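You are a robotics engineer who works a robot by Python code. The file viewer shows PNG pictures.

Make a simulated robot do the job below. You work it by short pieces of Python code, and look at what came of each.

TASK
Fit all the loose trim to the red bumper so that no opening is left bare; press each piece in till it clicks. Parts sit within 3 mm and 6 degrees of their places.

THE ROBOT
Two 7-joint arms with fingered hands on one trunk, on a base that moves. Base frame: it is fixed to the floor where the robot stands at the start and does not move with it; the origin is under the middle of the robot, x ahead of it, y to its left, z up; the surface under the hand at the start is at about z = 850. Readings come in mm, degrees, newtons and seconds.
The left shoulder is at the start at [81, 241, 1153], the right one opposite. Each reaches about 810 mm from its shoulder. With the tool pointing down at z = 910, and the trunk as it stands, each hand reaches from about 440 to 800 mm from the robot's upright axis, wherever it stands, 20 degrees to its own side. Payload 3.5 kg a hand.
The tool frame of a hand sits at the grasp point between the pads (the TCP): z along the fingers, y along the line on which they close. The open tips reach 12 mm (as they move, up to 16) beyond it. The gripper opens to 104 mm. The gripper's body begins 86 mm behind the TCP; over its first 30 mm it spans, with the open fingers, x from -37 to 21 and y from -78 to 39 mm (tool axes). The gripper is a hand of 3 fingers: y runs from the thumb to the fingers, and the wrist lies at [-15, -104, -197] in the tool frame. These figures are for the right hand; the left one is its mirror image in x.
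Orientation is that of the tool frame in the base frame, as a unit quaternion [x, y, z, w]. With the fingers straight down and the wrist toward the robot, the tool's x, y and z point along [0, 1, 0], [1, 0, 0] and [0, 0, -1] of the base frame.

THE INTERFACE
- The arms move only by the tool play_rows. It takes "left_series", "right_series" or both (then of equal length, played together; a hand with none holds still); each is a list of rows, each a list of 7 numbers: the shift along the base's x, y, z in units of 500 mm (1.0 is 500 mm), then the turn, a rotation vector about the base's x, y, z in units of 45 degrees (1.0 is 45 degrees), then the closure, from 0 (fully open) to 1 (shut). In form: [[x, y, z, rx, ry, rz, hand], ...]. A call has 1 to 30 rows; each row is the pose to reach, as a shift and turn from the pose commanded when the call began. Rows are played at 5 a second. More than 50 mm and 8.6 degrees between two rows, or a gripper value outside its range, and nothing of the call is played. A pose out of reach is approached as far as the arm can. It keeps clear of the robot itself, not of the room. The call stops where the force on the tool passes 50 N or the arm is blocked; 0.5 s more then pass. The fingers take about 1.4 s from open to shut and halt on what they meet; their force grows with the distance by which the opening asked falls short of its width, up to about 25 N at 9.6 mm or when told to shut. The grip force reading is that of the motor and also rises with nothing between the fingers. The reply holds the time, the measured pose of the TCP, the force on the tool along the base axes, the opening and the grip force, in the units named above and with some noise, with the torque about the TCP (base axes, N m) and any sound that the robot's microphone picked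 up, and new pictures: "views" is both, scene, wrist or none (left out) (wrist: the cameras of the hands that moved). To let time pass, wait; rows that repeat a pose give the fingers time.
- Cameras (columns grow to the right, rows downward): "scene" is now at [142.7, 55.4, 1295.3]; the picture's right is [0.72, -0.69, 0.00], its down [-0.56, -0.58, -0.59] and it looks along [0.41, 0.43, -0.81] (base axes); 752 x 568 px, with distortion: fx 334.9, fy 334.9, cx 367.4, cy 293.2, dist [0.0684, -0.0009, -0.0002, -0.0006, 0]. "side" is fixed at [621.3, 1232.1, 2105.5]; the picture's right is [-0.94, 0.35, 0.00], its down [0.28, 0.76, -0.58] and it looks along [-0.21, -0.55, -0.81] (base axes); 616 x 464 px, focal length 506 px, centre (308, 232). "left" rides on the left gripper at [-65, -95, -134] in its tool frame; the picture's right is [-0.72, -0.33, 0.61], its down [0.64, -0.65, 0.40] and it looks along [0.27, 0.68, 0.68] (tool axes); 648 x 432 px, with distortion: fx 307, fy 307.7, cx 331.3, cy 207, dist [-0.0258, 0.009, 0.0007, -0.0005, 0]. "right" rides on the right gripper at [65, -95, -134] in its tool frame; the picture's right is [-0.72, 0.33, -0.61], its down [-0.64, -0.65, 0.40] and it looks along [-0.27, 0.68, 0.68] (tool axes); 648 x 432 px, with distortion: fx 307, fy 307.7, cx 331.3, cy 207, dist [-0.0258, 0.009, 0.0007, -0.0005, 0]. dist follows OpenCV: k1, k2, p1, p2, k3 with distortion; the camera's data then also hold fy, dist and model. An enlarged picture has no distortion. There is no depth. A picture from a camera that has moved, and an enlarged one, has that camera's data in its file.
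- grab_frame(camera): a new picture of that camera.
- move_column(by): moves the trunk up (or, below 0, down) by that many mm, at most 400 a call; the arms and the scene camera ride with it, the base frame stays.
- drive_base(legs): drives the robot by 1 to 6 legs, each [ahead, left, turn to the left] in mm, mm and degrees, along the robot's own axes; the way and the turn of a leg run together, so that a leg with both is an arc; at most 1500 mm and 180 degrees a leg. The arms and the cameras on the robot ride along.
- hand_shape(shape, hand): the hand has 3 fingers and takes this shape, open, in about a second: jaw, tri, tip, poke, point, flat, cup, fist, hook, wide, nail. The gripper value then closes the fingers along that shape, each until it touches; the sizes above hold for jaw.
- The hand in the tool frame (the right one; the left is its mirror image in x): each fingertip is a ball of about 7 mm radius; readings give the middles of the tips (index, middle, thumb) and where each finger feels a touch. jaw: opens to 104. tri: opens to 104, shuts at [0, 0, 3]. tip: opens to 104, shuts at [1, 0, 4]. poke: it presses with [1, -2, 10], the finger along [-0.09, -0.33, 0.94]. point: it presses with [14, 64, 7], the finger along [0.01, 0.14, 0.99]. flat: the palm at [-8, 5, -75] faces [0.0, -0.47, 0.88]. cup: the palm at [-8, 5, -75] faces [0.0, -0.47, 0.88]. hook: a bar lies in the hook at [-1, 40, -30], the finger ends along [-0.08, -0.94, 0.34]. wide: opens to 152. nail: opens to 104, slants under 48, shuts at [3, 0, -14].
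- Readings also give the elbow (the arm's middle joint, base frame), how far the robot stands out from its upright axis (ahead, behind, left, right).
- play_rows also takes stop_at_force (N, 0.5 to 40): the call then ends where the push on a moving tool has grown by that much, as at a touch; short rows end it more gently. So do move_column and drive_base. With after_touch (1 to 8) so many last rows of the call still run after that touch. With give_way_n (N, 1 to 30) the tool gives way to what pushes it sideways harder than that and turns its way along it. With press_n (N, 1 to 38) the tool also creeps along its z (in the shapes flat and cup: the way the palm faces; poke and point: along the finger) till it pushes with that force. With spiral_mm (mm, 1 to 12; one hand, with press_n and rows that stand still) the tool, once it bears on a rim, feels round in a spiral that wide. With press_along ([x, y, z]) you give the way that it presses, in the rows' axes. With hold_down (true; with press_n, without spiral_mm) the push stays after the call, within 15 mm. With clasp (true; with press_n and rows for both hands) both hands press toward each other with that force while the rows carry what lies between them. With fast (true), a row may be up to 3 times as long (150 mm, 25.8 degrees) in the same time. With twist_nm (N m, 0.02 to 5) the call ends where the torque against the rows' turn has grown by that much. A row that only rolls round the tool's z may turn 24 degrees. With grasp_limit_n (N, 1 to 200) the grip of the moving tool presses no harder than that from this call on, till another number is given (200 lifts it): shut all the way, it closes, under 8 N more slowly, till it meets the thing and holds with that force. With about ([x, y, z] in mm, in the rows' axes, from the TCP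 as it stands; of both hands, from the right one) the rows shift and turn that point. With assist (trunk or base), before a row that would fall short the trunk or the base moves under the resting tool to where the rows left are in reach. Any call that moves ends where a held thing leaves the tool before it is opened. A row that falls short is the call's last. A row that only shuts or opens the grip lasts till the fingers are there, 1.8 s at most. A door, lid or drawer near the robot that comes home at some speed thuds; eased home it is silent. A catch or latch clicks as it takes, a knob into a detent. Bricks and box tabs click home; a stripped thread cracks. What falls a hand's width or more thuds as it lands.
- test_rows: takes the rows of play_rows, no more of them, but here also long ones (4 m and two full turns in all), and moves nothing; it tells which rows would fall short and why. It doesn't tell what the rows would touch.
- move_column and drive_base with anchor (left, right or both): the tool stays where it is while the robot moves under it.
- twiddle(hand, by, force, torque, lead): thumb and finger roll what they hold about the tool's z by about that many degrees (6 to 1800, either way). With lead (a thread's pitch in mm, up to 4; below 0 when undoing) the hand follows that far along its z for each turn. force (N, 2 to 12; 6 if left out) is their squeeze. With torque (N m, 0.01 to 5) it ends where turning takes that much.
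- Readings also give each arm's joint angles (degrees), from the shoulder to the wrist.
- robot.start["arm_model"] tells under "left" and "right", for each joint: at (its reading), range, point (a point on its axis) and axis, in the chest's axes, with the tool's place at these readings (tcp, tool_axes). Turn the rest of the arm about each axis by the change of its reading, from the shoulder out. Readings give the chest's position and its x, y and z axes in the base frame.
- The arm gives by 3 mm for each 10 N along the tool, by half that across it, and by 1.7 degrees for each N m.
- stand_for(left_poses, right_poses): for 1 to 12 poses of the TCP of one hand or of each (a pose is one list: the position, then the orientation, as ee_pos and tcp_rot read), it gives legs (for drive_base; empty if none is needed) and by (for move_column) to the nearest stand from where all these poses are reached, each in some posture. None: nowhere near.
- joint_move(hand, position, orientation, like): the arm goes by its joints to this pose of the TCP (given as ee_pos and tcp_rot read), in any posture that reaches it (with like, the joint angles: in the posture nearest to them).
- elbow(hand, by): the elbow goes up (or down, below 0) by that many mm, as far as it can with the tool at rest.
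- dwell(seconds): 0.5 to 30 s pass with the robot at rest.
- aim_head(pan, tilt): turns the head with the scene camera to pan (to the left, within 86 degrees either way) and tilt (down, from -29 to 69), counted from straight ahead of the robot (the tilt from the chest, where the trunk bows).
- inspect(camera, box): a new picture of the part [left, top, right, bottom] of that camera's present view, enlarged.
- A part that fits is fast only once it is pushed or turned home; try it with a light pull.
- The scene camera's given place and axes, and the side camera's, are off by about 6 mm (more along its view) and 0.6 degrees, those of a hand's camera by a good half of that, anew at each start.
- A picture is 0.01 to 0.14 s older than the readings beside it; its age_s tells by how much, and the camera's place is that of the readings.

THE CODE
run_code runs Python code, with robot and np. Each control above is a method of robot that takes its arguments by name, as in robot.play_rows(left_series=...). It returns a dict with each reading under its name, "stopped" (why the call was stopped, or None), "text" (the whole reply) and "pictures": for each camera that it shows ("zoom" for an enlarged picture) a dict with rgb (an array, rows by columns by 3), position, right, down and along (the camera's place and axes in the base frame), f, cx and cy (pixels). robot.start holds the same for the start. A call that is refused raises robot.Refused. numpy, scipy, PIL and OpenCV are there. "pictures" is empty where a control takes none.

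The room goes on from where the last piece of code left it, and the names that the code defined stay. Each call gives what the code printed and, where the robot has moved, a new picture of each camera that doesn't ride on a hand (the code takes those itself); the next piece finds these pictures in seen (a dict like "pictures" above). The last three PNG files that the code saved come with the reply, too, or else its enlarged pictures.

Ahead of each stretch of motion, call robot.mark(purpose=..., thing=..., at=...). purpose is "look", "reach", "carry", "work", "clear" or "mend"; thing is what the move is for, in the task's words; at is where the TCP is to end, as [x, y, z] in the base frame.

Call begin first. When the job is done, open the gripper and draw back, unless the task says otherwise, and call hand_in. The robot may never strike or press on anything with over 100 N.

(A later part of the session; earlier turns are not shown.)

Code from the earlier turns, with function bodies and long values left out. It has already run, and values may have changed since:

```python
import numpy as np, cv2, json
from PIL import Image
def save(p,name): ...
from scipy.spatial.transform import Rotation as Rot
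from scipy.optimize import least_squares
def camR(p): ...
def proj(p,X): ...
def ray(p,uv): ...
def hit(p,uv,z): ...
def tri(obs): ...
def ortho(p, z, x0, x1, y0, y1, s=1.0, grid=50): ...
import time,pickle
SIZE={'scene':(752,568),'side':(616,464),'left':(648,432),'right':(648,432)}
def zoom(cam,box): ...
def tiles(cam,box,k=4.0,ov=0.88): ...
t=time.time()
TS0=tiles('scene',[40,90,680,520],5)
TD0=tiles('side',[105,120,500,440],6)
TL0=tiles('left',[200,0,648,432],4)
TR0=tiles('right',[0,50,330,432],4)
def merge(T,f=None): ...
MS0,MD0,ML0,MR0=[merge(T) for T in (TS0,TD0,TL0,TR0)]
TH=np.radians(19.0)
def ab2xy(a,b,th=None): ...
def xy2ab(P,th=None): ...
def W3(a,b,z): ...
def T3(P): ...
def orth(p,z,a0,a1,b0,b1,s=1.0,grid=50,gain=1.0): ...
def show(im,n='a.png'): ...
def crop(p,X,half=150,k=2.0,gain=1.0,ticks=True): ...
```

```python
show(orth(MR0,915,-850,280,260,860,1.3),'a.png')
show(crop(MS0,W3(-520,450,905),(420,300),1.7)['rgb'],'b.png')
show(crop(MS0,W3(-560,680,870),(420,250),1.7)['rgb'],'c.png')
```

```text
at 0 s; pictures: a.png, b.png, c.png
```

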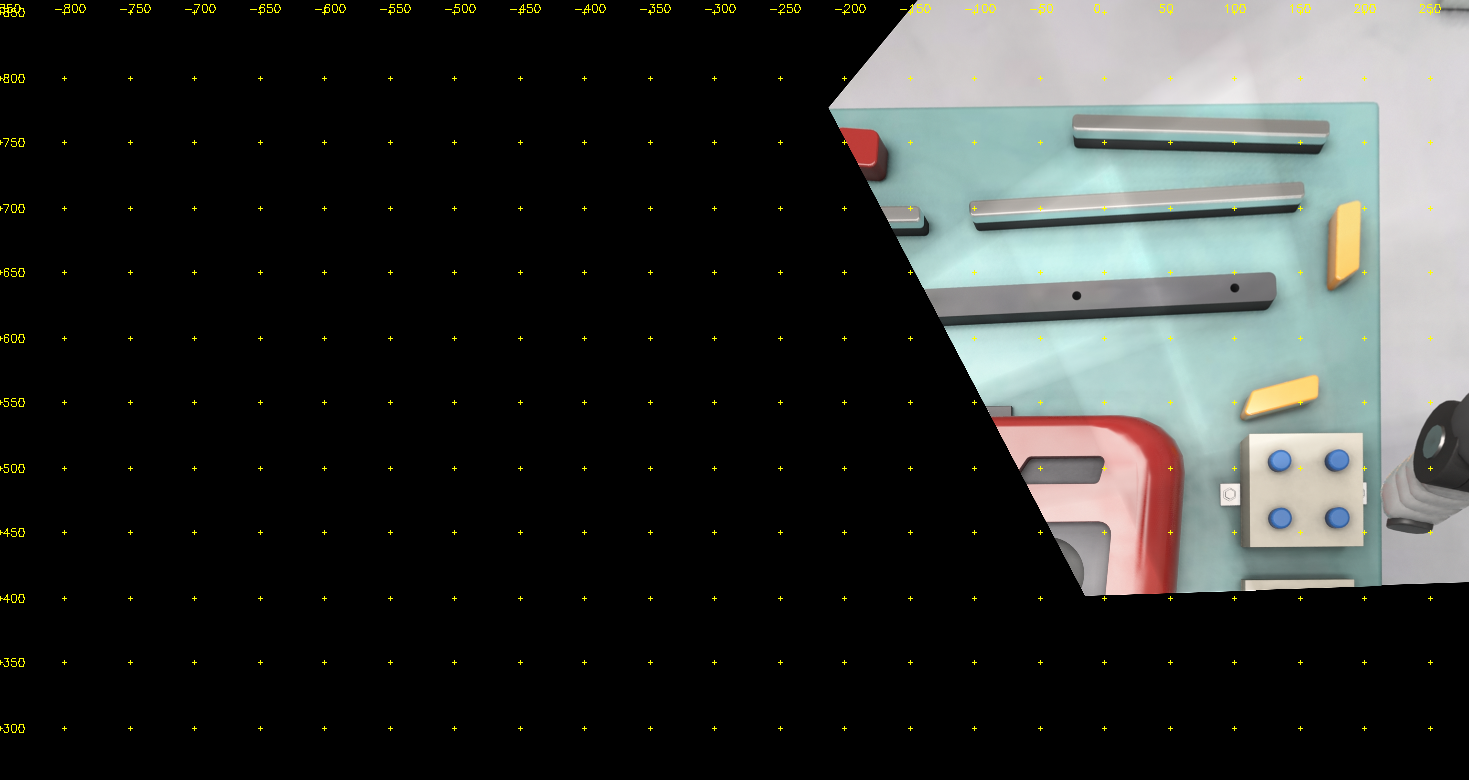

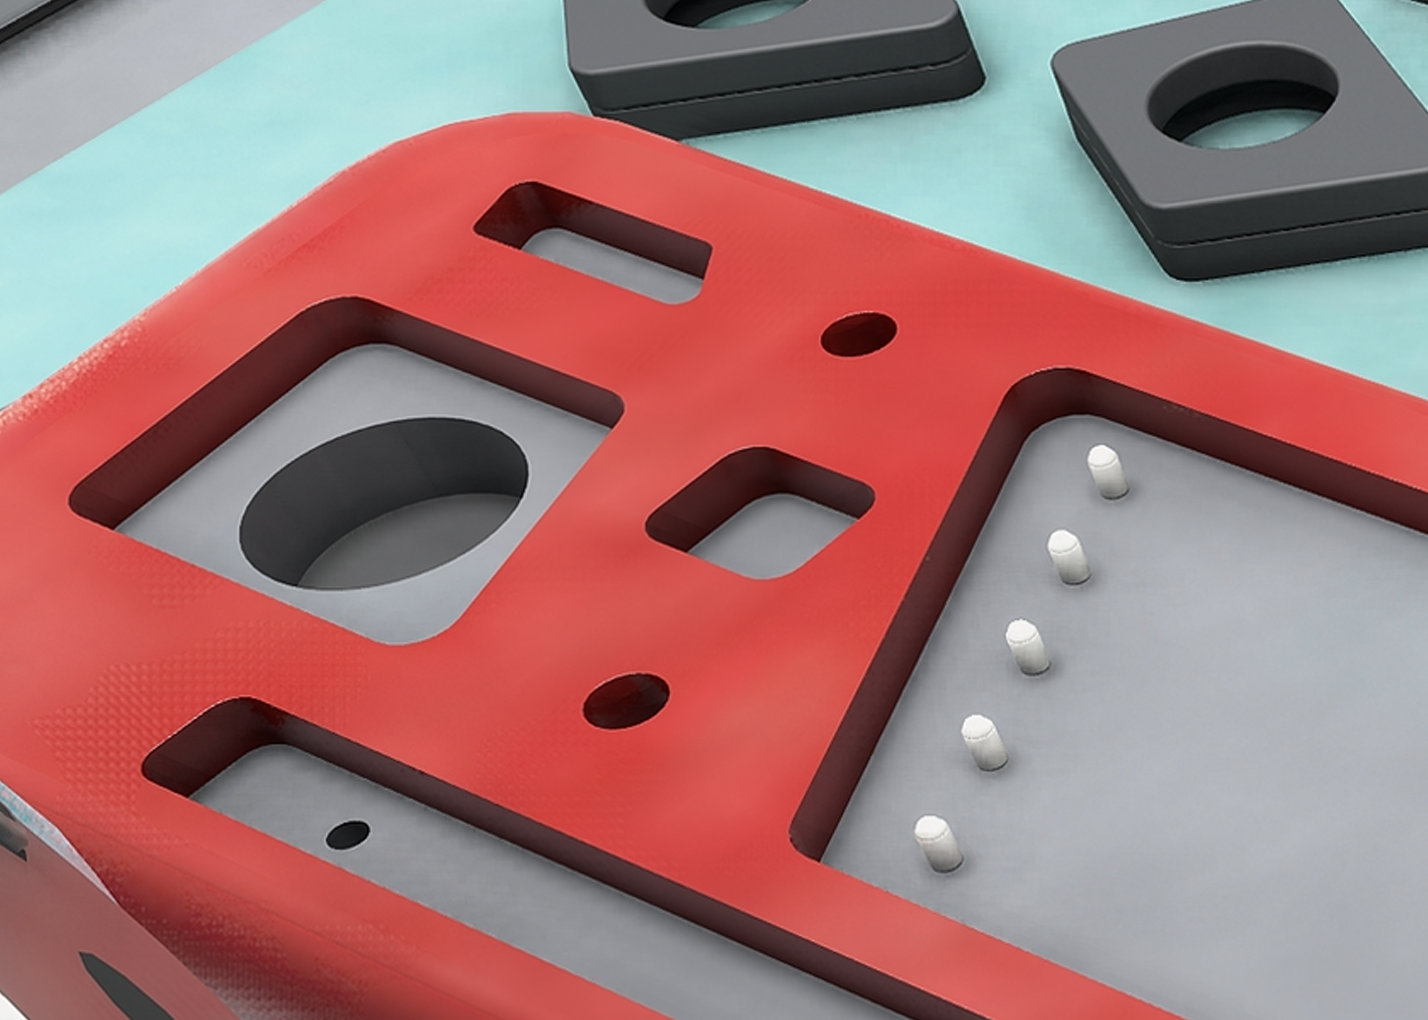

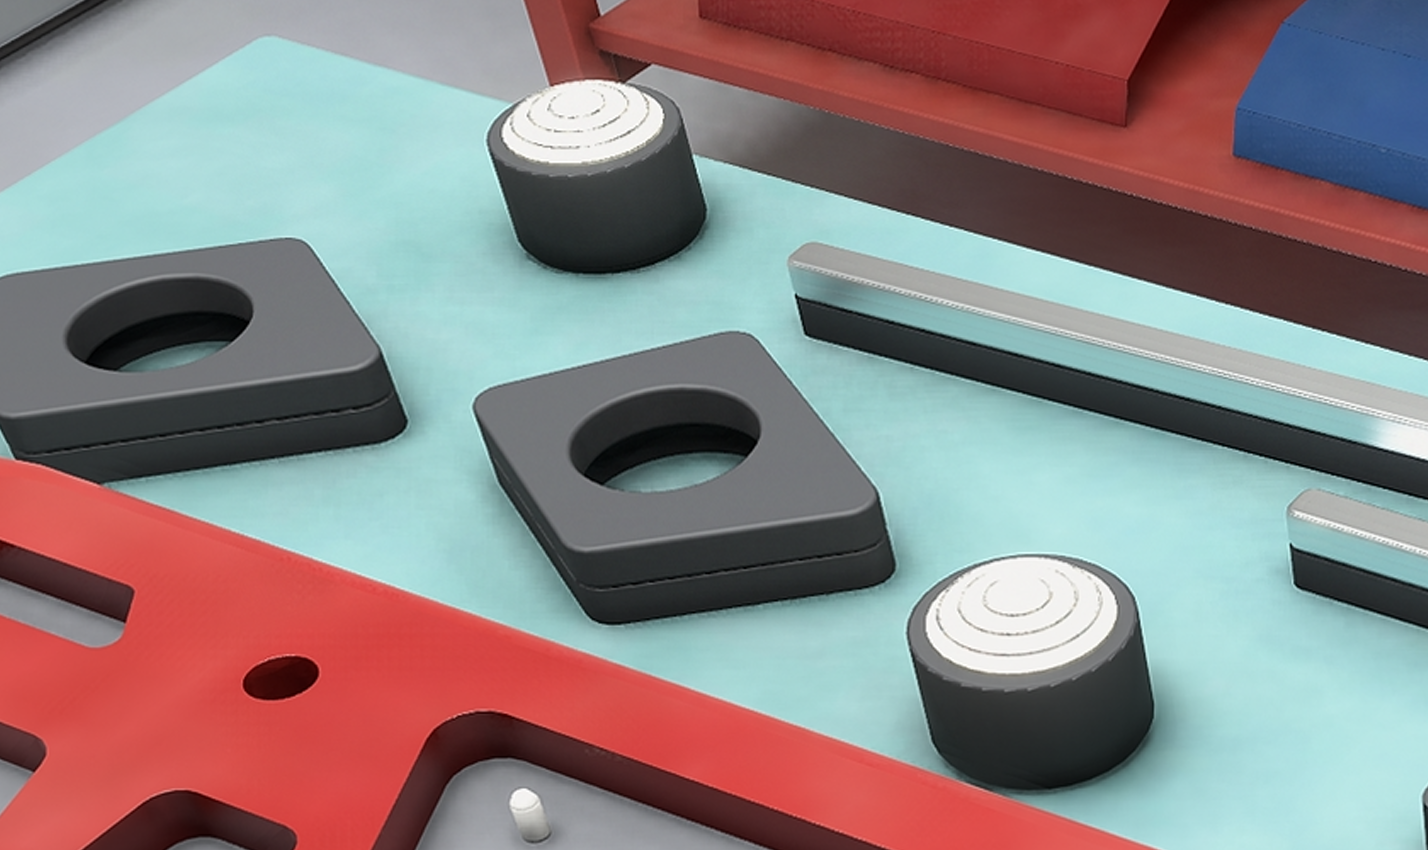

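```python
def o2px(p,c,r,z=915,a0=-850,b1=860,s=1.3): return proj(p,W3(a0+(c+.5)/s,b1-(r+.5)/s,z))
picks={'S':dict(h1=(425,466),h2=(481,608),h3=(975,465),h4=(919,608),s1=(779,353),s2=(933,347),s3=(1089,341),s4=(1244,335),t1=(457,675),t2=(627,675),t3=(798,675),t4=(969,675),
 p1=(1289,484),p2=(1347,484),p3=(1290,541),p4=(1347,541),n1=(1282,644),n2=(1337,644),n3=(1282,699),n4=(1337,698),bo1=(1236,548),bo2=(1236,683),z1=(256,339),z2=(444,319),k1=(364,580),k2=(1061,579),cap=(874,192)),
'D':dict(h1=(427,475),h2=(481,615),h3=(966,473),h4=(911,613),s1=(694,269),s2=(859,262),s3=(1025,255),s4=(1190,249),t1=(431,664),t2=(602,663),t3=(774,662),t4=(944,662),
 p1=(1255,445),p2=(1313,445),p3=(1255,503),p4=(1313,503),n1=(1236,586),n2=(1293,586),n3=(1236,643),n4=(1294,643),bo1=(1171,454),bo2=(1170,600),z1=(138,258),z2=(338,236),k1=(339,569),k2=(1037,567),cap=(796,99)),
'L':dict(h3=(974,465),s1=(728,319),s2=(886,311),s3=(1046,303),s4=(1205,295),cap=(824,153),h1=(419,470),t3=(785,669)),
'R':dict(s3=(1076,296),s4=(1234,288),p1=(1281,460),p2=(1338,459),p3=(1281,517),p4=(1338,517),bo1=(1230,494))}
M0={'S':MS0,'D':MD0,'L':ML0,'R':MR0}
def corr(p,d):
    # d: 3 shifts along camera axes (mm), 3 turns about camera axes (deg)
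    q=dict(p); R=camR(p)
    q['position']=np.asarray(p['position'])+np.asarray(d[:3])@R
    R2=Rot.from_rotvec(np.radians(d[3:6])).as_matrix().T@R
    q['right'],q['down'],q['along']=R2
    return q
obs=[(c,n,o2px(M0[c],*v)) for c in picks for n,v in picks[c].items()]
names=list(picks['S'])
X0=np.array([tri([(M0[c],uv) for c,m,uv in obs if m==n])[0] for n in names])
PRI={'S':[3.5,3.5,6,.4,.4,.4],'D':[3.5,3.5,6,.4,.4,.4],'L':[2,2,3,.25,.25,.25],'R':[2,2,3,.25,.25,.25]}
cs=list(M0)
def res(x):
    cam={c:corr(M0[c],x[6*i:6*i+6]) for i,c in enumerate(cs)}; X=x[24:].reshape(-1,3)
    r=[(proj(cam[c],X[names.index(n)])-uv)/1.5 for c,n,uv in obs]
    r+= [x[6*i:6*i+6]/PRI[c] for i,c in enumerate(cs)]
    for g in ('h','s','t','p','n'):
        z=X[[names.index(g+str(i)) for i in (1,2,3,4)],2]; r.append((z-z.mean())/0.15)
    return np.concatenate(r)
s=least_squares(res,np.r_[np.zeros(24),X0.ravel()])
CAL={c:s.x[6*i:6*i+6] for i,c in enumerate(cs)}
np.set_printoptions(precision=2,suppress=True,linewidth=160)
for c in CAL: print(c,CAL[c])
print(np.sqrt(np.mean(s.fun**2)))
for n,X in zip(names,s.x[24:].reshape(-1,3)): print(n,T3(X))
C0={c:corr(M0[c],CAL[c]) for c in cs}
```

```text
S [-3.42 -5.24  1.11  0.04 -0.32 -0.28]
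D [ 1.86 -1.55 -5.81  0.21 -0.1  -0.19]
L [ 1.58 -0.89  1.16 -0.16  0.09  0.2 ]
R [-0.18  0.62  1.38 -0.21  0.13  0.13]
0.3836867067598686
h1 [-520.63  493.39  925.57]
h2 [-477.93  386.43  925.55]
h3 [-106.05  496.26  925.55]
h4 [-147.38  388.54  925.55]
s1 [-287.77  637.86  874.56]
s2 [-155.58  643.84  874.57]
s3 [-22.24 649.71 874.58]
s4 [110.33 655.6  874.59]
t1 [-511.7   341.84  913.15]
t2 [-378.99  342.75  913.15]
t3 [-245.66  343.96  913.15]
t4 [-112.68  344.4   913.15]
p1 [141.19 507.68 898.09]
p2 [187.49 507.98 898.08]
p3 [141.88 461.91 898.07]
p4 [187.68 461.87 898.08]
n1 [142.43 388.13 880.88]
n2 [188.64 388.35 880.88]
n3 [142.81 341.93 880.86]
n4 [189.02 342.93 880.88]
bo1 [108.96 484.52 859.63]
bo2 [110.05 365.71 858.37]
z1 [-733.7   645.85  876.29]
z2 [-573.59  664.03  875.85]
k1 [-583.87  415.23  913.73]
k2 [-41.57 418.82 914.12]
cap [-207.17  774.92  875.42]
at 0 s; pictures: none, as the robot has not moved
```

```python
AM=robot.start['arm_model']
def fk(hand,q,full=False):
    m=AM[hand]; R=np.eye(3); t=np.zeros(3); pts=[];axs=[]
    for i in range(7):
        ax=np.array(m['axis'][i]);ax/=np.linalg.norm(ax); p=np.array(m['point'][i])
        pts.append(R@p+t);axs.append(R@ax)
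        th=np.radians(q[i]-m['at'][i]); K=np.array([[0,-ax[2],ax[1]],[ax[2],0,-ax[0]],[-ax[1],ax[0],0]])
        Ri=np.eye(3)+np.sin(th)*K+(1-np.cos(th))*K@K
        t=t+R@(p-Ri@p); R=R@Ri
    P=R@np.array(m['tcp'])+t; Rt=R@np.array(m['tool_axes']).T
    return (P,Rt,np.array(pts),np.array(axs)) if full else (P,Rt)
st=robot.start
CP=np.array(st['chest position']);CA=np.array(st['chest axes']).T
for h in('left','right'):
    P,R,pts,axs=fk(h,st[h+'_joint angles'],True); print(CP+CA@P, st[h+'_ee_pos']); print(CP+pts@CA.T)
    print('upper',np.linalg.norm(pts[3]-pts[1]),'fore',np.linalg.norm(pts[5]-pts[3]),'wrist in tool',R.T@(pts[5]-P), R.T@axs[6])
def Rdown(yaw,tilt=0):
    # tool pointing down, tool y along heading yaw (deg, base frame); tilt>0 leans the fingers toward +y tool (forward)
    R=np.array([[0,1,0],[1,0,0],[0,0,-1.]]).T
    return Rot.from_euler('z',yaw,degrees=True).as_matrix()@R@Rot.from_euler('x',-tilt,degrees=True).as_matrix()
def quat(R): return [float(v) for v in Rot.from_matrix(R).as_quat()]
def pose(P,R): return [float(v) for v in P]+quat(R)
tg=[(142,508,895,0),(189,342,878,0),(-112,344,935,0),(-511,342,935,0),(70,790,865,0),(-207,775,870,0)]
r=robot.stand_for(right_poses=[pose(W3(a,b,z),Rdown(19+y)) for a,b,z,y in tg]); print(r['text'])
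tl=[(-733,646,872,40),(-680,770,875,0),(-583,415,925,0),(-740,460,865,-60),(-310,390,930,0),(-450,765,865,0)]
r=robot.stand_for(left_poses=[pose(W3(a,b,z),Rdown(19+y)) for a,b,z,y in tl]); print(r['text'])
r=robot.stand_for(left_poses=[pose(W3(a,b,z),Rdown(19+y)) for a,b,z,y in tl],right_poses=[pose(W3(a,b,z),Rdown(19+y)) for a,b,z,y in tg]); print(r['text'])
r=robot.inspect(camera='side',box=[220,0,480,280])
```

```text
[ 325.83  464.06 1200.37] [325.9, 464.4, 1202.0]
[[  80.91  173.2  1152.18]
 [  80.91  240.2  1152.18]
 [  82.13  330.4  1145.16]
 [  98.24  542.7  1154.31]
 [ 141.34  540.83 1237.37]
 [ 221.22  479.19 1397.52]
 [ 254.34  479.19 1353.64]]
upper 303.0035474979926 fore 279.8381852344514 wrist in tool [  15.09 -104.43 -197.25] [ 0.  -0.6 -0.8]
[ 512.34   67.68 1206.11] [512.1, 67.4, 1206.4]
[[  80.91 -173.8  1152.18]
 [  80.91 -240.8  1152.18]
 [ 167.45 -226.47 1174.19]
 [ 361.81 -169.99 1240.76]
 [ 396.06 -100.86 1293.84]
 [ 408.12   53.01 1403.5 ]
 [ 441.16   52.93 1359.56]]
upper 302.9293814901702 fore 279.91557742232243 wrist in tool [ -15.09 -104.46 -197.22] [0.  0.6 0.8]
legs: [[0.0, 150.0, 0.0], [0.0, 0.0, 90.0]]
by: -200.0
legs: [[-75.0, 525.0, 0.0], [0.0, 0.0, -30.0]]
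by: 200.0
legs: None
by: None
at 0 s; pictures: scene, side, 098_zoom.png
```

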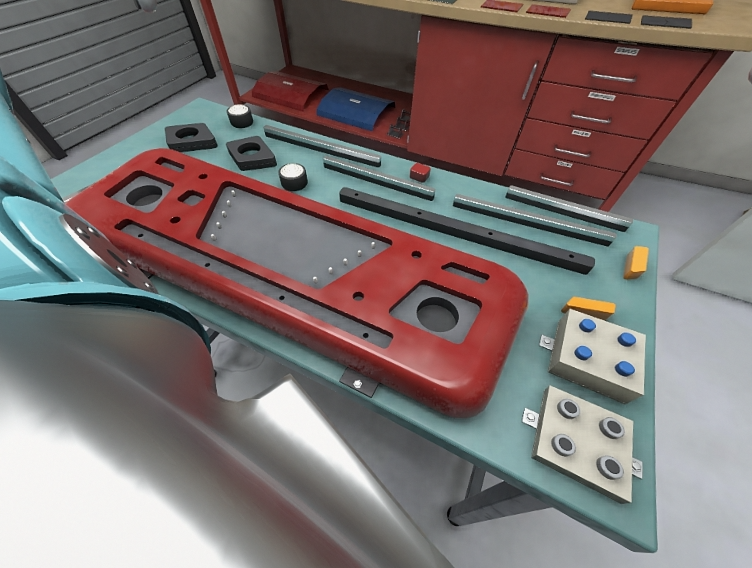

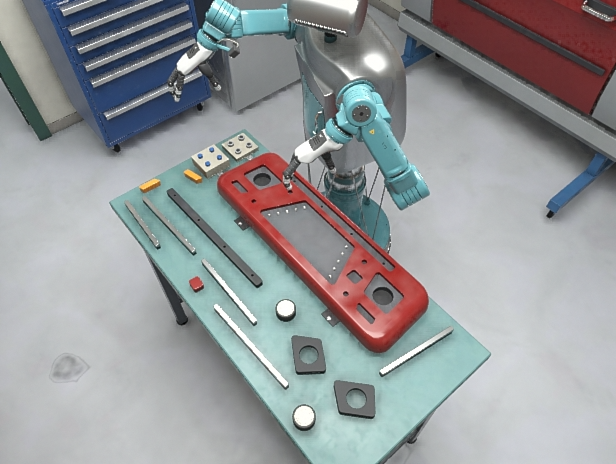

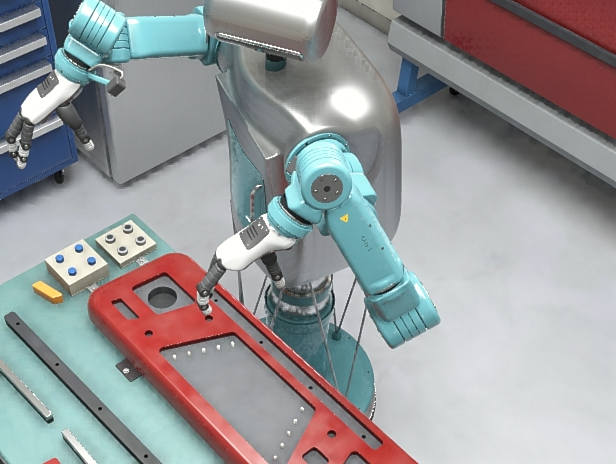

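```python
CMD={h:(np.array(st[h+'_ee_pos'],float),Rot.from_quat(st[h+'_tcp_rot']).as_matrix()) for h in('left','right')}
def row(h,P,R,g,base=None):
    P0,R0=base or CMD[h]
    return [float(v) for v in np.r_[(np.asarray(P)-P0)/500, Rot.from_matrix(R@R0.T).as_rotvec()/np.radians(45), g]]
t=time.time()
rows=[row('right',[x,-200,935],Rdown(0),0) for x in [550,500,450,425,400,375,350,325,300]]
r=robot.test_rows(right_series=rows); print(r['text']); print({k:v for k,v in r.items() if k not in('text','pictures')}); print(time.time()-t)
rows=[row('right',[x,-200,865],Rdown(0),0) for x in [600,700,725,750,775,800,825,850]]
r=robot.test_rows(right_series=rows); print(r['text'])
rows=[row('right',[450,y,935],Rdown(0),0) for y in [-200,-100,-50,0,50,100,150,200,250,300]]
r=robot.test_rows(right_series=rows); print(r['text'])
```

```text
right hand would fall short: row 5, 6, 7, 8, 9 (row 5: joint 4 at its end (1 is at the shoulder); short by 18.0 mm and 0.0 degrees; the last pose is in reach with the trunk moved by 200.0 mm; with assist the robot looks for a place from which the rows are in reach)
right fingertips at the last pose, as now bent (base frame): [[359.0, -193.0, 933.0], [360.0, -210.0, 932.0], [242.0, -199.0, 934.0]]
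{'stopped': None, 'right hand would fall short': 'row 5, 6, 7, 8, 9 (row 5: joint 4 at its end (1 is at the shoulder); short by 18.0 mm and 0.0 degrees; the last pose is in reach with the trunk moved by 200.0 mm; with assist the robot looks for a place from which the rows are in reach)', 'right fingertips at the last pose, as now bent (base frame)': [[359.0, -193.0, 933.0], [360.0, -210.0, 932.0], [242.0, -199.0, 934.0]]}
0.6812350749969482
right hand would fall short: row 5, 6, 7, 8 (row 5: the arm is stretched; short by 16.0 mm and 0.0 degrees; the last pose is in reach with the trunk moved by -250.0 mm; with assist the robot looks for a place from which the rows are in reach)
right fingertips at the last pose, as now bent (base frame): [[909.0, -193.0, 863.0], [910.0, -210.0, 862.0], [792.0, -199.0, 864.0]]
right hand would fall short: row 9, 10 (row 9: joint 2 at its end (1 is at the shoulder); short by 51.0 mm and 0.0 degrees; no clear posture reaches the last pose from here; it does with the base 0.0 mm ahead and 100.0 to the left; with assist the robot looks for a place from which the rows are in reach)
right fingertips at the last pose, as now bent (base frame): [[509.0, 307.0, 933.0], [510.0, 290.0, 932.0], [392.0, 301.0, 934.0]]
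at 0 s; pictures: scene, side
```

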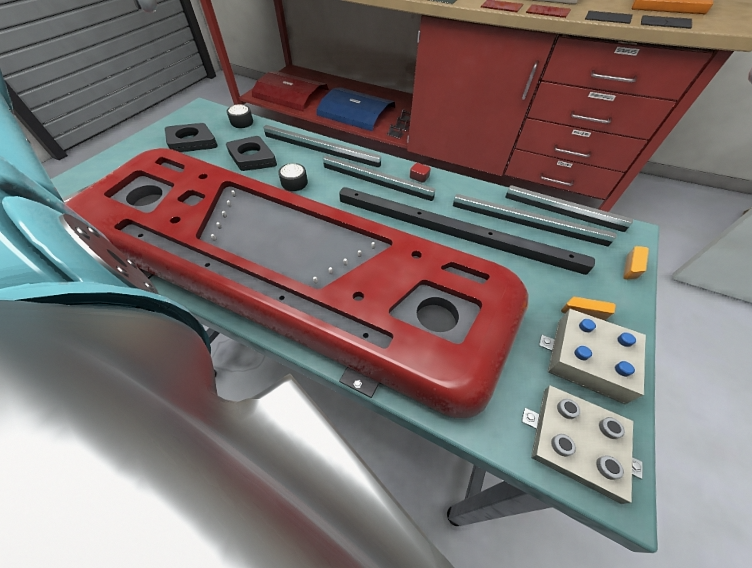

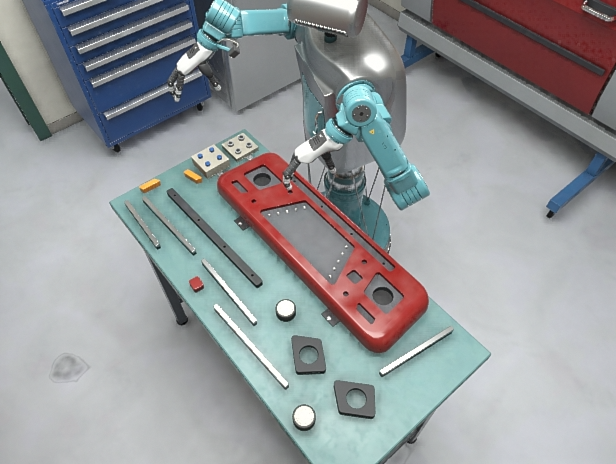

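```python
from scipy.ndimage import map_coordinates, gaussian_filter1d
def inset(V,rc):
    V=np.asarray(V,float); E=np.roll(V,-1,0)-V; E/=np.linalg.norm(E,axis=1)[:,None]; N=np.c_[E[:,1],-E[:,0]]  # outward for CCW
    Np=np.roll(N,1,0); return V-rc*(N+Np)/(1+(N*Np).sum(1))[:,None],N
def sdf_poly(P,V,rc):
    I,N=inset(V,rc); E=np.roll(I,-1,0)-I
    D=P[:,None,:]-I[None]; t=((D*E).sum(-1)/(E*E).sum(-1)).clip(0,1)
    d=np.linalg.norm(D-t[...,None]*E,axis=-1).min(1); s=(D*N).sum(-1).max(1)
    return np.where(s>0,d,s)-rc
def outline_poly(V,rc,step=2.0,maxn=40):
    I,N=inset(V,rc); P=[];Nn=[]
    for i in range(len(I)):
        j=(i+1)%len(I); L=np.linalg.norm(I[j]-I[i]); n=int(min(maxn,max(2,L/step)))
        for t in (np.arange(n)+.5)/n: P.append(I[i]+t*(I[j]-I[i])+rc*N[i]);Nn.append(N[i])
        a0=np.arctan2(N[i][1],N[i][0]);a1=np.arctan2(N[j][1],N[j][0]); a1=a0+(a1-a0)%(2*np.pi)
        for t in (np.arange(4)+.5)/4:
            a=a0+t*(a1-a0); n_=np.array([np.cos(a),np.sin(a)]);P.append(I[j]+rc*n_);Nn.append(n_)
    return np.array(P),np.array(Nn)
def outline(f):
    if 'r' in f:
        a=np.arange(36)*np.pi/18; N=np.c_[np.cos(a),np.sin(a)]; return np.asarray(f['c'])+f['r']*N,N
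    return outline_poly(f['V'],f['rc'])
def sdf(f,P):
    return np.linalg.norm(P-np.asarray(f['c']),axis=1)-f['r'] if 'r' in f else sdf_poly(P,f['V'],f['rc'])
def sample(p,uv):
    im=p['rgb']; u=uv.astype(np.float32)
    return cv2.remap(im,u[...,0].copy(),u[...,1].copy(),cv2.INTER_LINEAR).astype(float)
def edges3(p,P3,N3,w=1.5,thr=6,score=None,sig=1.0):
    # P3,N3 in base frame; returns pixel edge points, px-per-mm, mask
    u0=proj(p,P3); du=(proj(p,P3+0.1*N3)-u0)/0.1; L=np.linalg.norm(du,axis=1)
    n=int(max(9,w*L.max()*4))|1; t=np.linspace(-w,w,n)
    uv=u0[:,None]+t[None,:,None]*du[:,None]
    H,W=p['rgb'].shape[:2]
    ok=(uv[...,0].min(1)>3)&(uv[...,0].max(1)<W-4)&(uv[...,1].min(1)>3)&(uv[...,1].max(1)<H-4)
    S=sample(p,uv); ok&=S.sum(-1).min(1)>6
    dpx=(t[1]-t[0])*L
    G=gaussian_filter1d(S,max(1,sig/np.median(dpx)),axis=1,order=1,mode='nearest')/dpx[:,None,None]
    g=np.linalg.norm(G,axis=-1) if score is None else G@np.asarray(score,float)
    k=g.argmax(1); ok&=(k>0)&(k<n-1)&(g.max(1)>thr); k=k.clip(1,n-2); i=np.arange(len(k))
    den=g[i,k-1]-2*g[i,k]+g[i,k+1]; dk=np.where(np.abs(den)>1e-9,0.5*(g[i,k-1]-g[i,k+1])/np.where(den==0,1,den),0)
    tt=t[k]+dk*(t[1]-t[0])
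    return u0+tt[:,None]*du,L,ok,tt
def edges(p,f,w=1.5,thr=6):
    P,N=outline(f); P3=W3(P[:,0],P[:,1],f['z']); N3=W3(N[:,0],N[:,1],0)
    uv,L,ok,tt=edges3(p,P3,N3,w,thr,f.get('score'))
    if f.get('far'): ok&=((P3-p['position'])*N3).sum(1)>0
    # px per mm across the edge in the picture
    T3_=W3(-N[:,1],N[:,0],0); dt=proj(p,P3+.1*T3_)-proj(p,P3); dn=proj(p,P3+.1*N3)-proj(p,P3)
    sc=np.abs(dt[:,0]*dn[:,1]-dt[:,1]*dn[:,0])/np.linalg.norm(dt,axis=1)/.1
    return uv[ok],sc[ok]
def hitT(p,uv,z):
    x=(uv[:,0]-p['cx'])/p['f'];y=(uv[:,1]-p['cy'])/p['f']; r=np.c_[x,y,np.ones(len(x))]@camR(p); o=np.asarray(p['position'])
    return xy2ab(o+r*((z-o[2])/r[:,2])[:,None])
def pack(f): return np.r_[f['c'],f['r'],f['z']] if 'r' in f else np.r_[np.ravel(f['V']),f['rc'],f['z']]
def unpack(f,x):
    g=dict(f)
    if 'r' in f: g.update(c=x[:2].copy(),r=x[2],z=x[3])
    else: g.update(V=x[:-2].reshape(-1,2).copy(),rc=x[-2],z=x[-1])
    return g
def fit(f,cams,ws=(2.5,1.2,0.8),fixz=False):
    for w in ws:
        O=[(p,)+edges(p,f,w) for p in cams]; O=[o for o in O if len(o[1])>8]; x0=pack(f)
        def r(x):
            g=unpack(f,x); return np.concatenate([sdf(g,hitT(p,uv,g['z']))*sc for p,uv,sc in O]+[(x-x0)*0.05,[(x[-1]-x0[-1])*(100 if fixz else 0)]])
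        s=least_squares(r,x0,loss='cauchy',f_scale=0.7); f=unpack(f,s.x)
    f['err']=float(np.median(np.abs(s.fun))); f['n']=[len(o[1]) for o in O]
    return f
show(orth(C0['S'],925.5,-660,-400,310,530,3.4,20),'a.png')
show(orth(C0['S'],925.5,-220,40,310,530,3.4,20),'b.png')
show(orth(C0['D'],875,-850,230,330,830,1.4,50),'c.png')
```

```text
at 0 s; pictures: a.png, b.png, c.png
```

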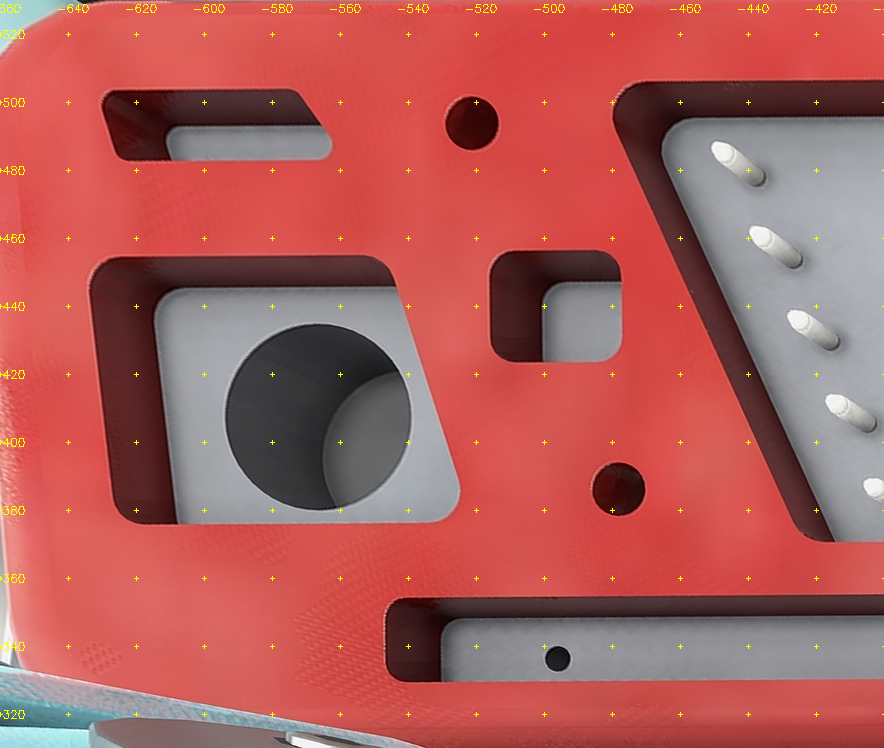

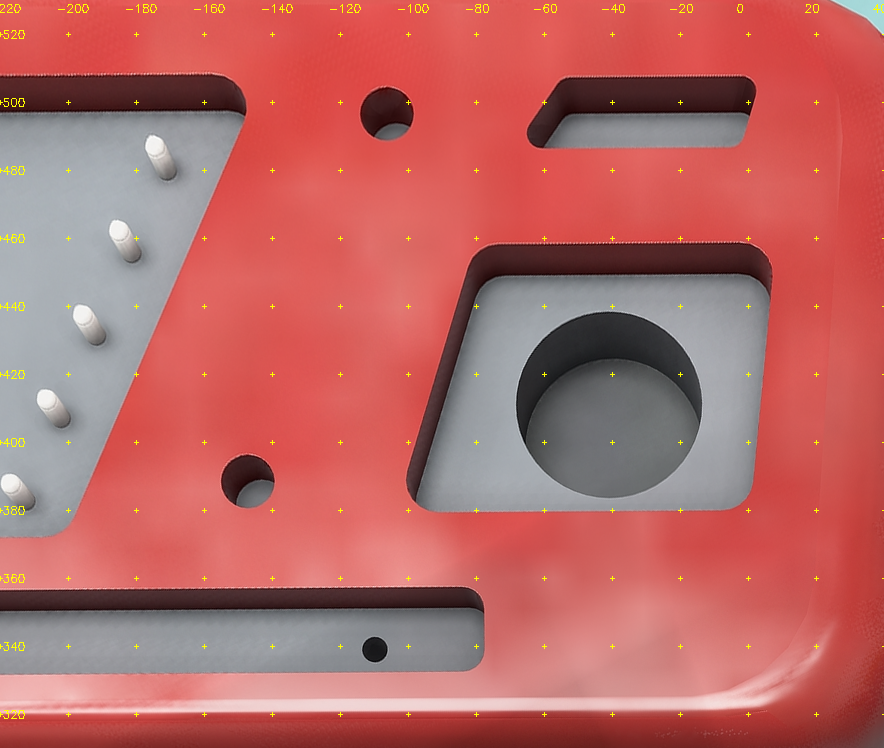

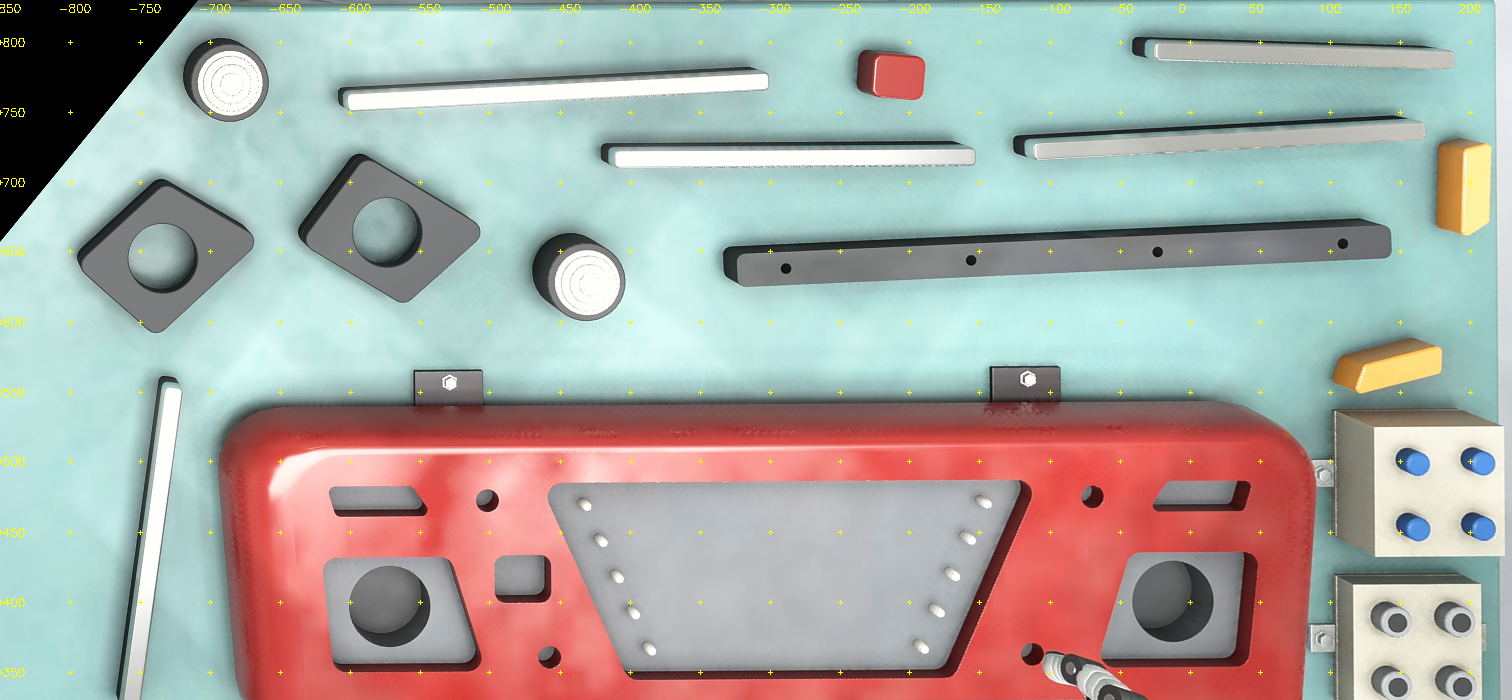

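```python
F={}
def PL(V,rc,z,**k): return dict(V=np.array(V,float),rc=rc,z=z,**k)
def CI(a,b,r,z,**k): return dict(c=np.array([a,b],float),r=r,z=z,**k)
zt=925.5
F['markL']=PL([(-625,482.6),(-559,483),(-573,503.8),(-631.5,503.5)],4,zt)
F['markR']=PL([(-68,486.3),(-2,486.6),(4,508),(-55,507.8)],4,zt)
F['bezL']=PL([(-626,376),(-521.5,376.5),(-546,455),(-635,454.5)],9,zt)
F['bezR']=PL([(-104,379.5),(0.5,380),(8,459),(-80,458.6)],9,zt)
F['capP']=PL([(-516,423.5),(-477,423.5),(-477,456.5),(-516,456.5)],7,zt)
F['stripP']=PL([(-546.7,329.5),(-77.5,333),(-77.5,357.5),(-546.7,354)],6,zt)
F['grille']=PL([(-424,370.7),(-201,372.2),(-143,508.5),(-484,506)],9,zt)
Xb=dict(zip(names,T3(s.x[24:].reshape(-1,3))))
for n,X in Xb.items():
    r_={'h':8,'t':3.7,'s':3.7,'k':28,'n':6.4}.get(n[0])
    if r_: F[n]=CI(X[0],X[1],r_,X[2])
cams0=[C0[c] for c in 'SDLR']
for n in F:
    F[n]=fit(F[n],cams0); f=F[n]; print(n,pack(f),round(f['err'],2),f['n'])
```

```text
Traceback (most recent call last):
  File "code12", line 63, in fit
    O=[(p,)+edges(p,f,w) for p in cams]; O=[o for o in O if len(o[1])>8]; x0=pack(f)
            ~~~~~^^^^^^^
  File "code12", line 46, in edges
    uv,L,ok,tt=edges3(p,P3,N3,w,thr,f.get('score'))
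               ~~~~~~^^^^^^^^^^^^^^^^^^^^^^^^^^^^^^
  File "code12", line 36, in edges3
    S=sample(p,uv); ok&=S.sum(-1).min(1)>6
  File "code12", line 28, in sample
    return cv2.remap(im,u[...,0].copy(),u[...,1].copy(),cv2.INTER_LINEAR).astype(float)
           ~~~~~~~~~^^^^^^^^^^^^^^^^^^^^^^^^^^^^^^^^^^^^^^^^^^^^^^^^^^^^^
cv2.error: OpenCV(4.12.0) /io/opencv/modules/imgproc/src/imgwarp.cpp:1713: error: (-215:Assertion failed) dst.cols < SHRT_MAX && dst.rows < SHRT_MAX && src.cols < SHRT_MAX && src.rows < SHRT_MAX in function 'remap'
at 0 s; pictures: none, as the robot has not moved
```

```python
def edges3(p,P3,N3,w=1.5,thr=6,score=None,sig=1.0):
    u0=proj(p,P3); du=(proj(p,P3+0.1*N3)-u0)/0.1; L=np.linalg.norm(du,axis=1).clip(0.05,40)
    H,W=p['rgb'].shape[:2]
    ins=(u0[:,0]>0)&(u0[:,0]<W)&(u0[:,1]>0)&(u0[:,1]<H)
    if not ins.any(): return u0,L,ins,np.zeros(len(L))
    n=int(max(9,w*L[ins].max()*4))|1; t=np.linspace(-w,w,n)
    uv=(u0[:,None]+t[None,:,None]*du[:,None]).clip(-1e4,1e4)
    ok=(uv[...,0].min(1)>3)&(uv[...,0].max(1)<W-4)&(uv[...,1].min(1)>3)&(uv[...,1].max(1)<H-4)
    S=sample(p,uv); ok&=S.sum(-1).min(1)>3
    dpx=(t[1]-t[0])*L
    G=gaussian_filter1d(S,max(1,sig/np.median(dpx[ins])),axis=1,order=1,mode='nearest')/dpx[:,None,None]
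    g=np.linalg.norm(G,axis=-1) if score is None else G@np.asarray(score,float)
    k=g.argmax(1); ok&=(k>0)&(k<n-1)&(g.max(1)>thr); k=k.clip(1,n-2); i=np.arange(len(k))
    den=g[i,k-1]-2*g[i,k]+g[i,k+1]; dk=np.where(np.abs(den)>1e-9,0.5*(g[i,k-1]-g[i,k+1])/np.where(den==0,1,den),0).clip(-1,1)
    tt=t[k]+dk*(t[1]-t[0])
    return u0+tt[:,None]*du,L,ok,tt
np.seterr(all='ignore')
for n in F:
    F[n]=fit(F[n],cams0); f=F[n]; print(n,pack(f),round(f['err'],2),f['n'])
```

```text
markL [-624.78  482.47 -557.69  482.84 -572.69  503.65 -631.18  503.24    4.52  925.69] 0.11 [81, 81]
markR [-69.43 486.09  -2.57 486.49   3.72 507.41 -55.   507.08   4.74 925.66] 0.11 [78, 78, 78, 70]
bezL [-625.94  375.7  -521.14  376.32 -546.19  454.95 -634.7   454.36    9.77  925.52] 0.15 [151, 151]
bezR [-103.84  379.26    0.72  379.97    8.2   458.54  -80.54  458.09    9.65  925.46] 0.14 [151, 151, 60, 21]
capP [-515.74  423.36 -476.91  423.59 -477.28  456.4  -515.97  456.12    7.67  925.54] 0.09 [54, 54]
stripP [-546.81  329.36  -77.39  332.56  -77.74  357.5  -547.06  354.24    6.62  925.34] 0.1 [106, 94, 17]
grille [-424.04  370.5  -201.57  371.96 -142.3   508.06 -485.3   505.65   10.37  925.45] 0.21 [176, 176, 142]
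h1 [-520.78  493.44    7.78  925.68] 0.2 [36, 36, 23]
h2 [-478.09  386.12    7.77  925.42] 0.1 [36, 36]
h3 [-106.37  496.38    7.8   925.44] 0.31 [36, 36, 36]
h4 [-147.21  388.42    7.82  925.32] 0.23 [36, 36, 18]
s1 [-288.05  638.08    3.79  874.34] 0.1 [36, 36, 36]
s2 [-155.64  644.09    3.8   874.31] 0.17 [36, 36, 36]
s3 [-22.23 650.21   3.78 874.36] 0.23 [36, 36, 36, 36]
s4 [110.31 656.13   3.77 874.4 ] 0.45 [36, 36, 36, 36]
t1 [-511.6   342.      3.79  913.47] 0.1 [36, 36]
t2 [-379.01  342.95    3.8   913.45] 0.14 [36, 36]
t3 [-245.54  343.9     3.81  913.39] 0.29 [36, 36, 22]
t4 [-112.9   344.78    3.82  913.59] 0.12 [36, 36]
n1 [142.38 388.35   6.94 881.68] 0.08 [36, 36]
n2 [187.57 388.32   6.93 881.75] 0.07 [36, 36]
n3 [142.67 342.54   6.93 881.68] 0.05 [36, 36]
n4 [188.33 342.84   6.93 881.78] 0.07 [36, 36]
k1 [-584.    415.32   28.21  913.67] 0.14 [36, 36]
k2 [-41.83 419.03  28.23 913.63] 0.17 [36, 36, 12]
at 0 s; pictures: none, as the robot has not moved
```

```python
def c2ab(pts,s=1.4,a0=-850,b1=830): return [(a0+x/s,b1-y/s) for x,y in pts]
def rect(p0,p1,w):
    p0=np.array(p0,float);p1=np.array(p1,float);d=(p1-p0)/np.linalg.norm(p1-p0);n=np.array([-d[1],d[0]])*w/2
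    return [p0-n,p1-n,p1+n,p0+n]
def draw(p,fs,col=(0,255,0)):
    im=p['rgb'].copy()
    for f in fs:
        P,N=outline(f); uv=proj(p,W3(P[:,0],P[:,1],f['z']))
        cv2.polylines(im,[np.round(uv.clip(-1e4,1e4)*16).astype(np.int32)],True,col,1,cv2.LINE_AA,4)
    return im
G={}
G['bez1']=PL(c2ab([(76,260),(157,338),(259,241),(161,178)]),8.5,876)
G['bez2']=PL(c2ab([(299,236),(404,308),(486,232),(361,154)]),8.5,876)
G['z1']=CI(-733.7,645.85,24.2,876); G['z2']=CI(-573.6,664,24.2,876)
G['strip']=PL(rect((-323.6,636.5),(143.8,657.5),23.6),6,874.4)
G['cap']=PL(c2ab([(868,96),(923,100),(925,56),(871,52)]),7,875)
G['mk1']=PL(c2ab([(1352,395),(1443,371),(1440,343),(1363,363)]),4,875)
G['mk2']=PL(c2ab([(1463,240),(1491,222),(1491,144),(1463,139)]),4,875)
for n,(a,b) in dict(barA=((-26,794),(188.5,786.5)),barB=((-114,722),(167,736.5)),barC=((-413,716.5),(-153.5,718.5)),barD=((-603,757),(-301,773)),barE=((-757,320),(-725.7,554))).items():
    G[n]=PL(rect(a,b,13),3,874)
G['lampA']=CI(-434,630,21,886);G['lampB']=CI(-687,772,21,886)
for i in '1234': G['p'+i]=CI(*Xb['p'+i][:2],7.5,898)
for n in G:
    G[n]=fit(G[n],cams0,ws=(2.5,1.5,1.0)); f=G[n]; print(n,pack(f),round(f['err'],2),f['n'])
q=crop(C0['S'],W3(-500,680,870),(620,300),1.2); show(draw(q,G.values()),'a.png')
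q=crop(C0['S'],W3(0,680,870),(820,450),0.9); show(draw(q,G.values()),'b.png')
q=crop(C0['D'],W3(-700,600,870),(500,420),1.4); show(draw(q,G.values()),'c.png')
```

```text
bez1 [-795.34  639.2  -738.54  589.05 -662.32  658.96 -739.16  703.23    8.69  875.79] 0.25 [128, 139, 52]
bez2 [-639.15  658.82 -560.93  611.83 -500.46  665.75 -592.46  721.52    9.5   875.14] 0.41 [148, 147, 50]
z1 [-733.71  645.49   24.78  876.08] 0.24 [36, 36, 11]
z2 [-573.31  664.     24.76  876.01] 0.23 [35, 36, 23]
strip [-322.4   624.5   145.83  645.74  144.27  669.7  -323.37  648.41    6.05  874.37] 0.27 [108, 108, 108, 63]
cap [-226.99  761.35 -190.24  758.15 -187.17  789.46 -224.61  792.45    7.21  874.72] 0.36 [54, 54, 54, 31]
mk1 [116.   547.35 179.61 563.62 180.49 584.2  124.67 569.88   4.13 875.09] 0.23 [79, 79, 79, 79]
mk2 [193.88 658.77 213.4  671.07 215.13 727.19 195.95 730.96   3.7  875.45] 0.48 [75, 81, 40, 75]
barA [-26.48 789.03 188.91 780.44 189.16 795.36 -24.58 801.88   3.95 875.41] 0.38 [93, 97, 84, 100]
barB [-112.01  718.12  170.03  731.9   168.86  745.8  -112.46  730.58    3.78  874.11] 0.29 [97, 68, 98, 100]
barC [-412.18  711.09 -155.05  713.01 -151.16  726.17 -411.18  724.61    4.6   874.75] 0.58 [99, 99, 99, 17]
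barD [-599.07  751.41 -300.6   766.56 -300.07  780.6  -614.78  764.76    5.88  875.08] 0.24 [99, 98, 57]
barE [-751.75  320.54 -720.17  551.32 -734.72  556.89 -762.34  319.55    2.44  875.28] 0.22 [24, 102]
lampA [-434.81  631.14   22.98  885.3 ] 0.15 [32, 36, 33]
lampB [-687.95  772.44   22.93  885.72] 0.24 [33, 36, 36]
p1 [141.45 507.67   8.35 898.77] 0.32 [36, 36, 36]
p2 [187.31 507.97   8.33 898.81] 0.33 [36, 36, 36]
p3 [141.6  461.69   8.35 898.92] 0.47 [36, 36, 36]
p4 [187.43 461.9    8.32 899.08] 0.39 [36, 36, 36]
at 0 s; pictures: a.png, b.png, c.png
```

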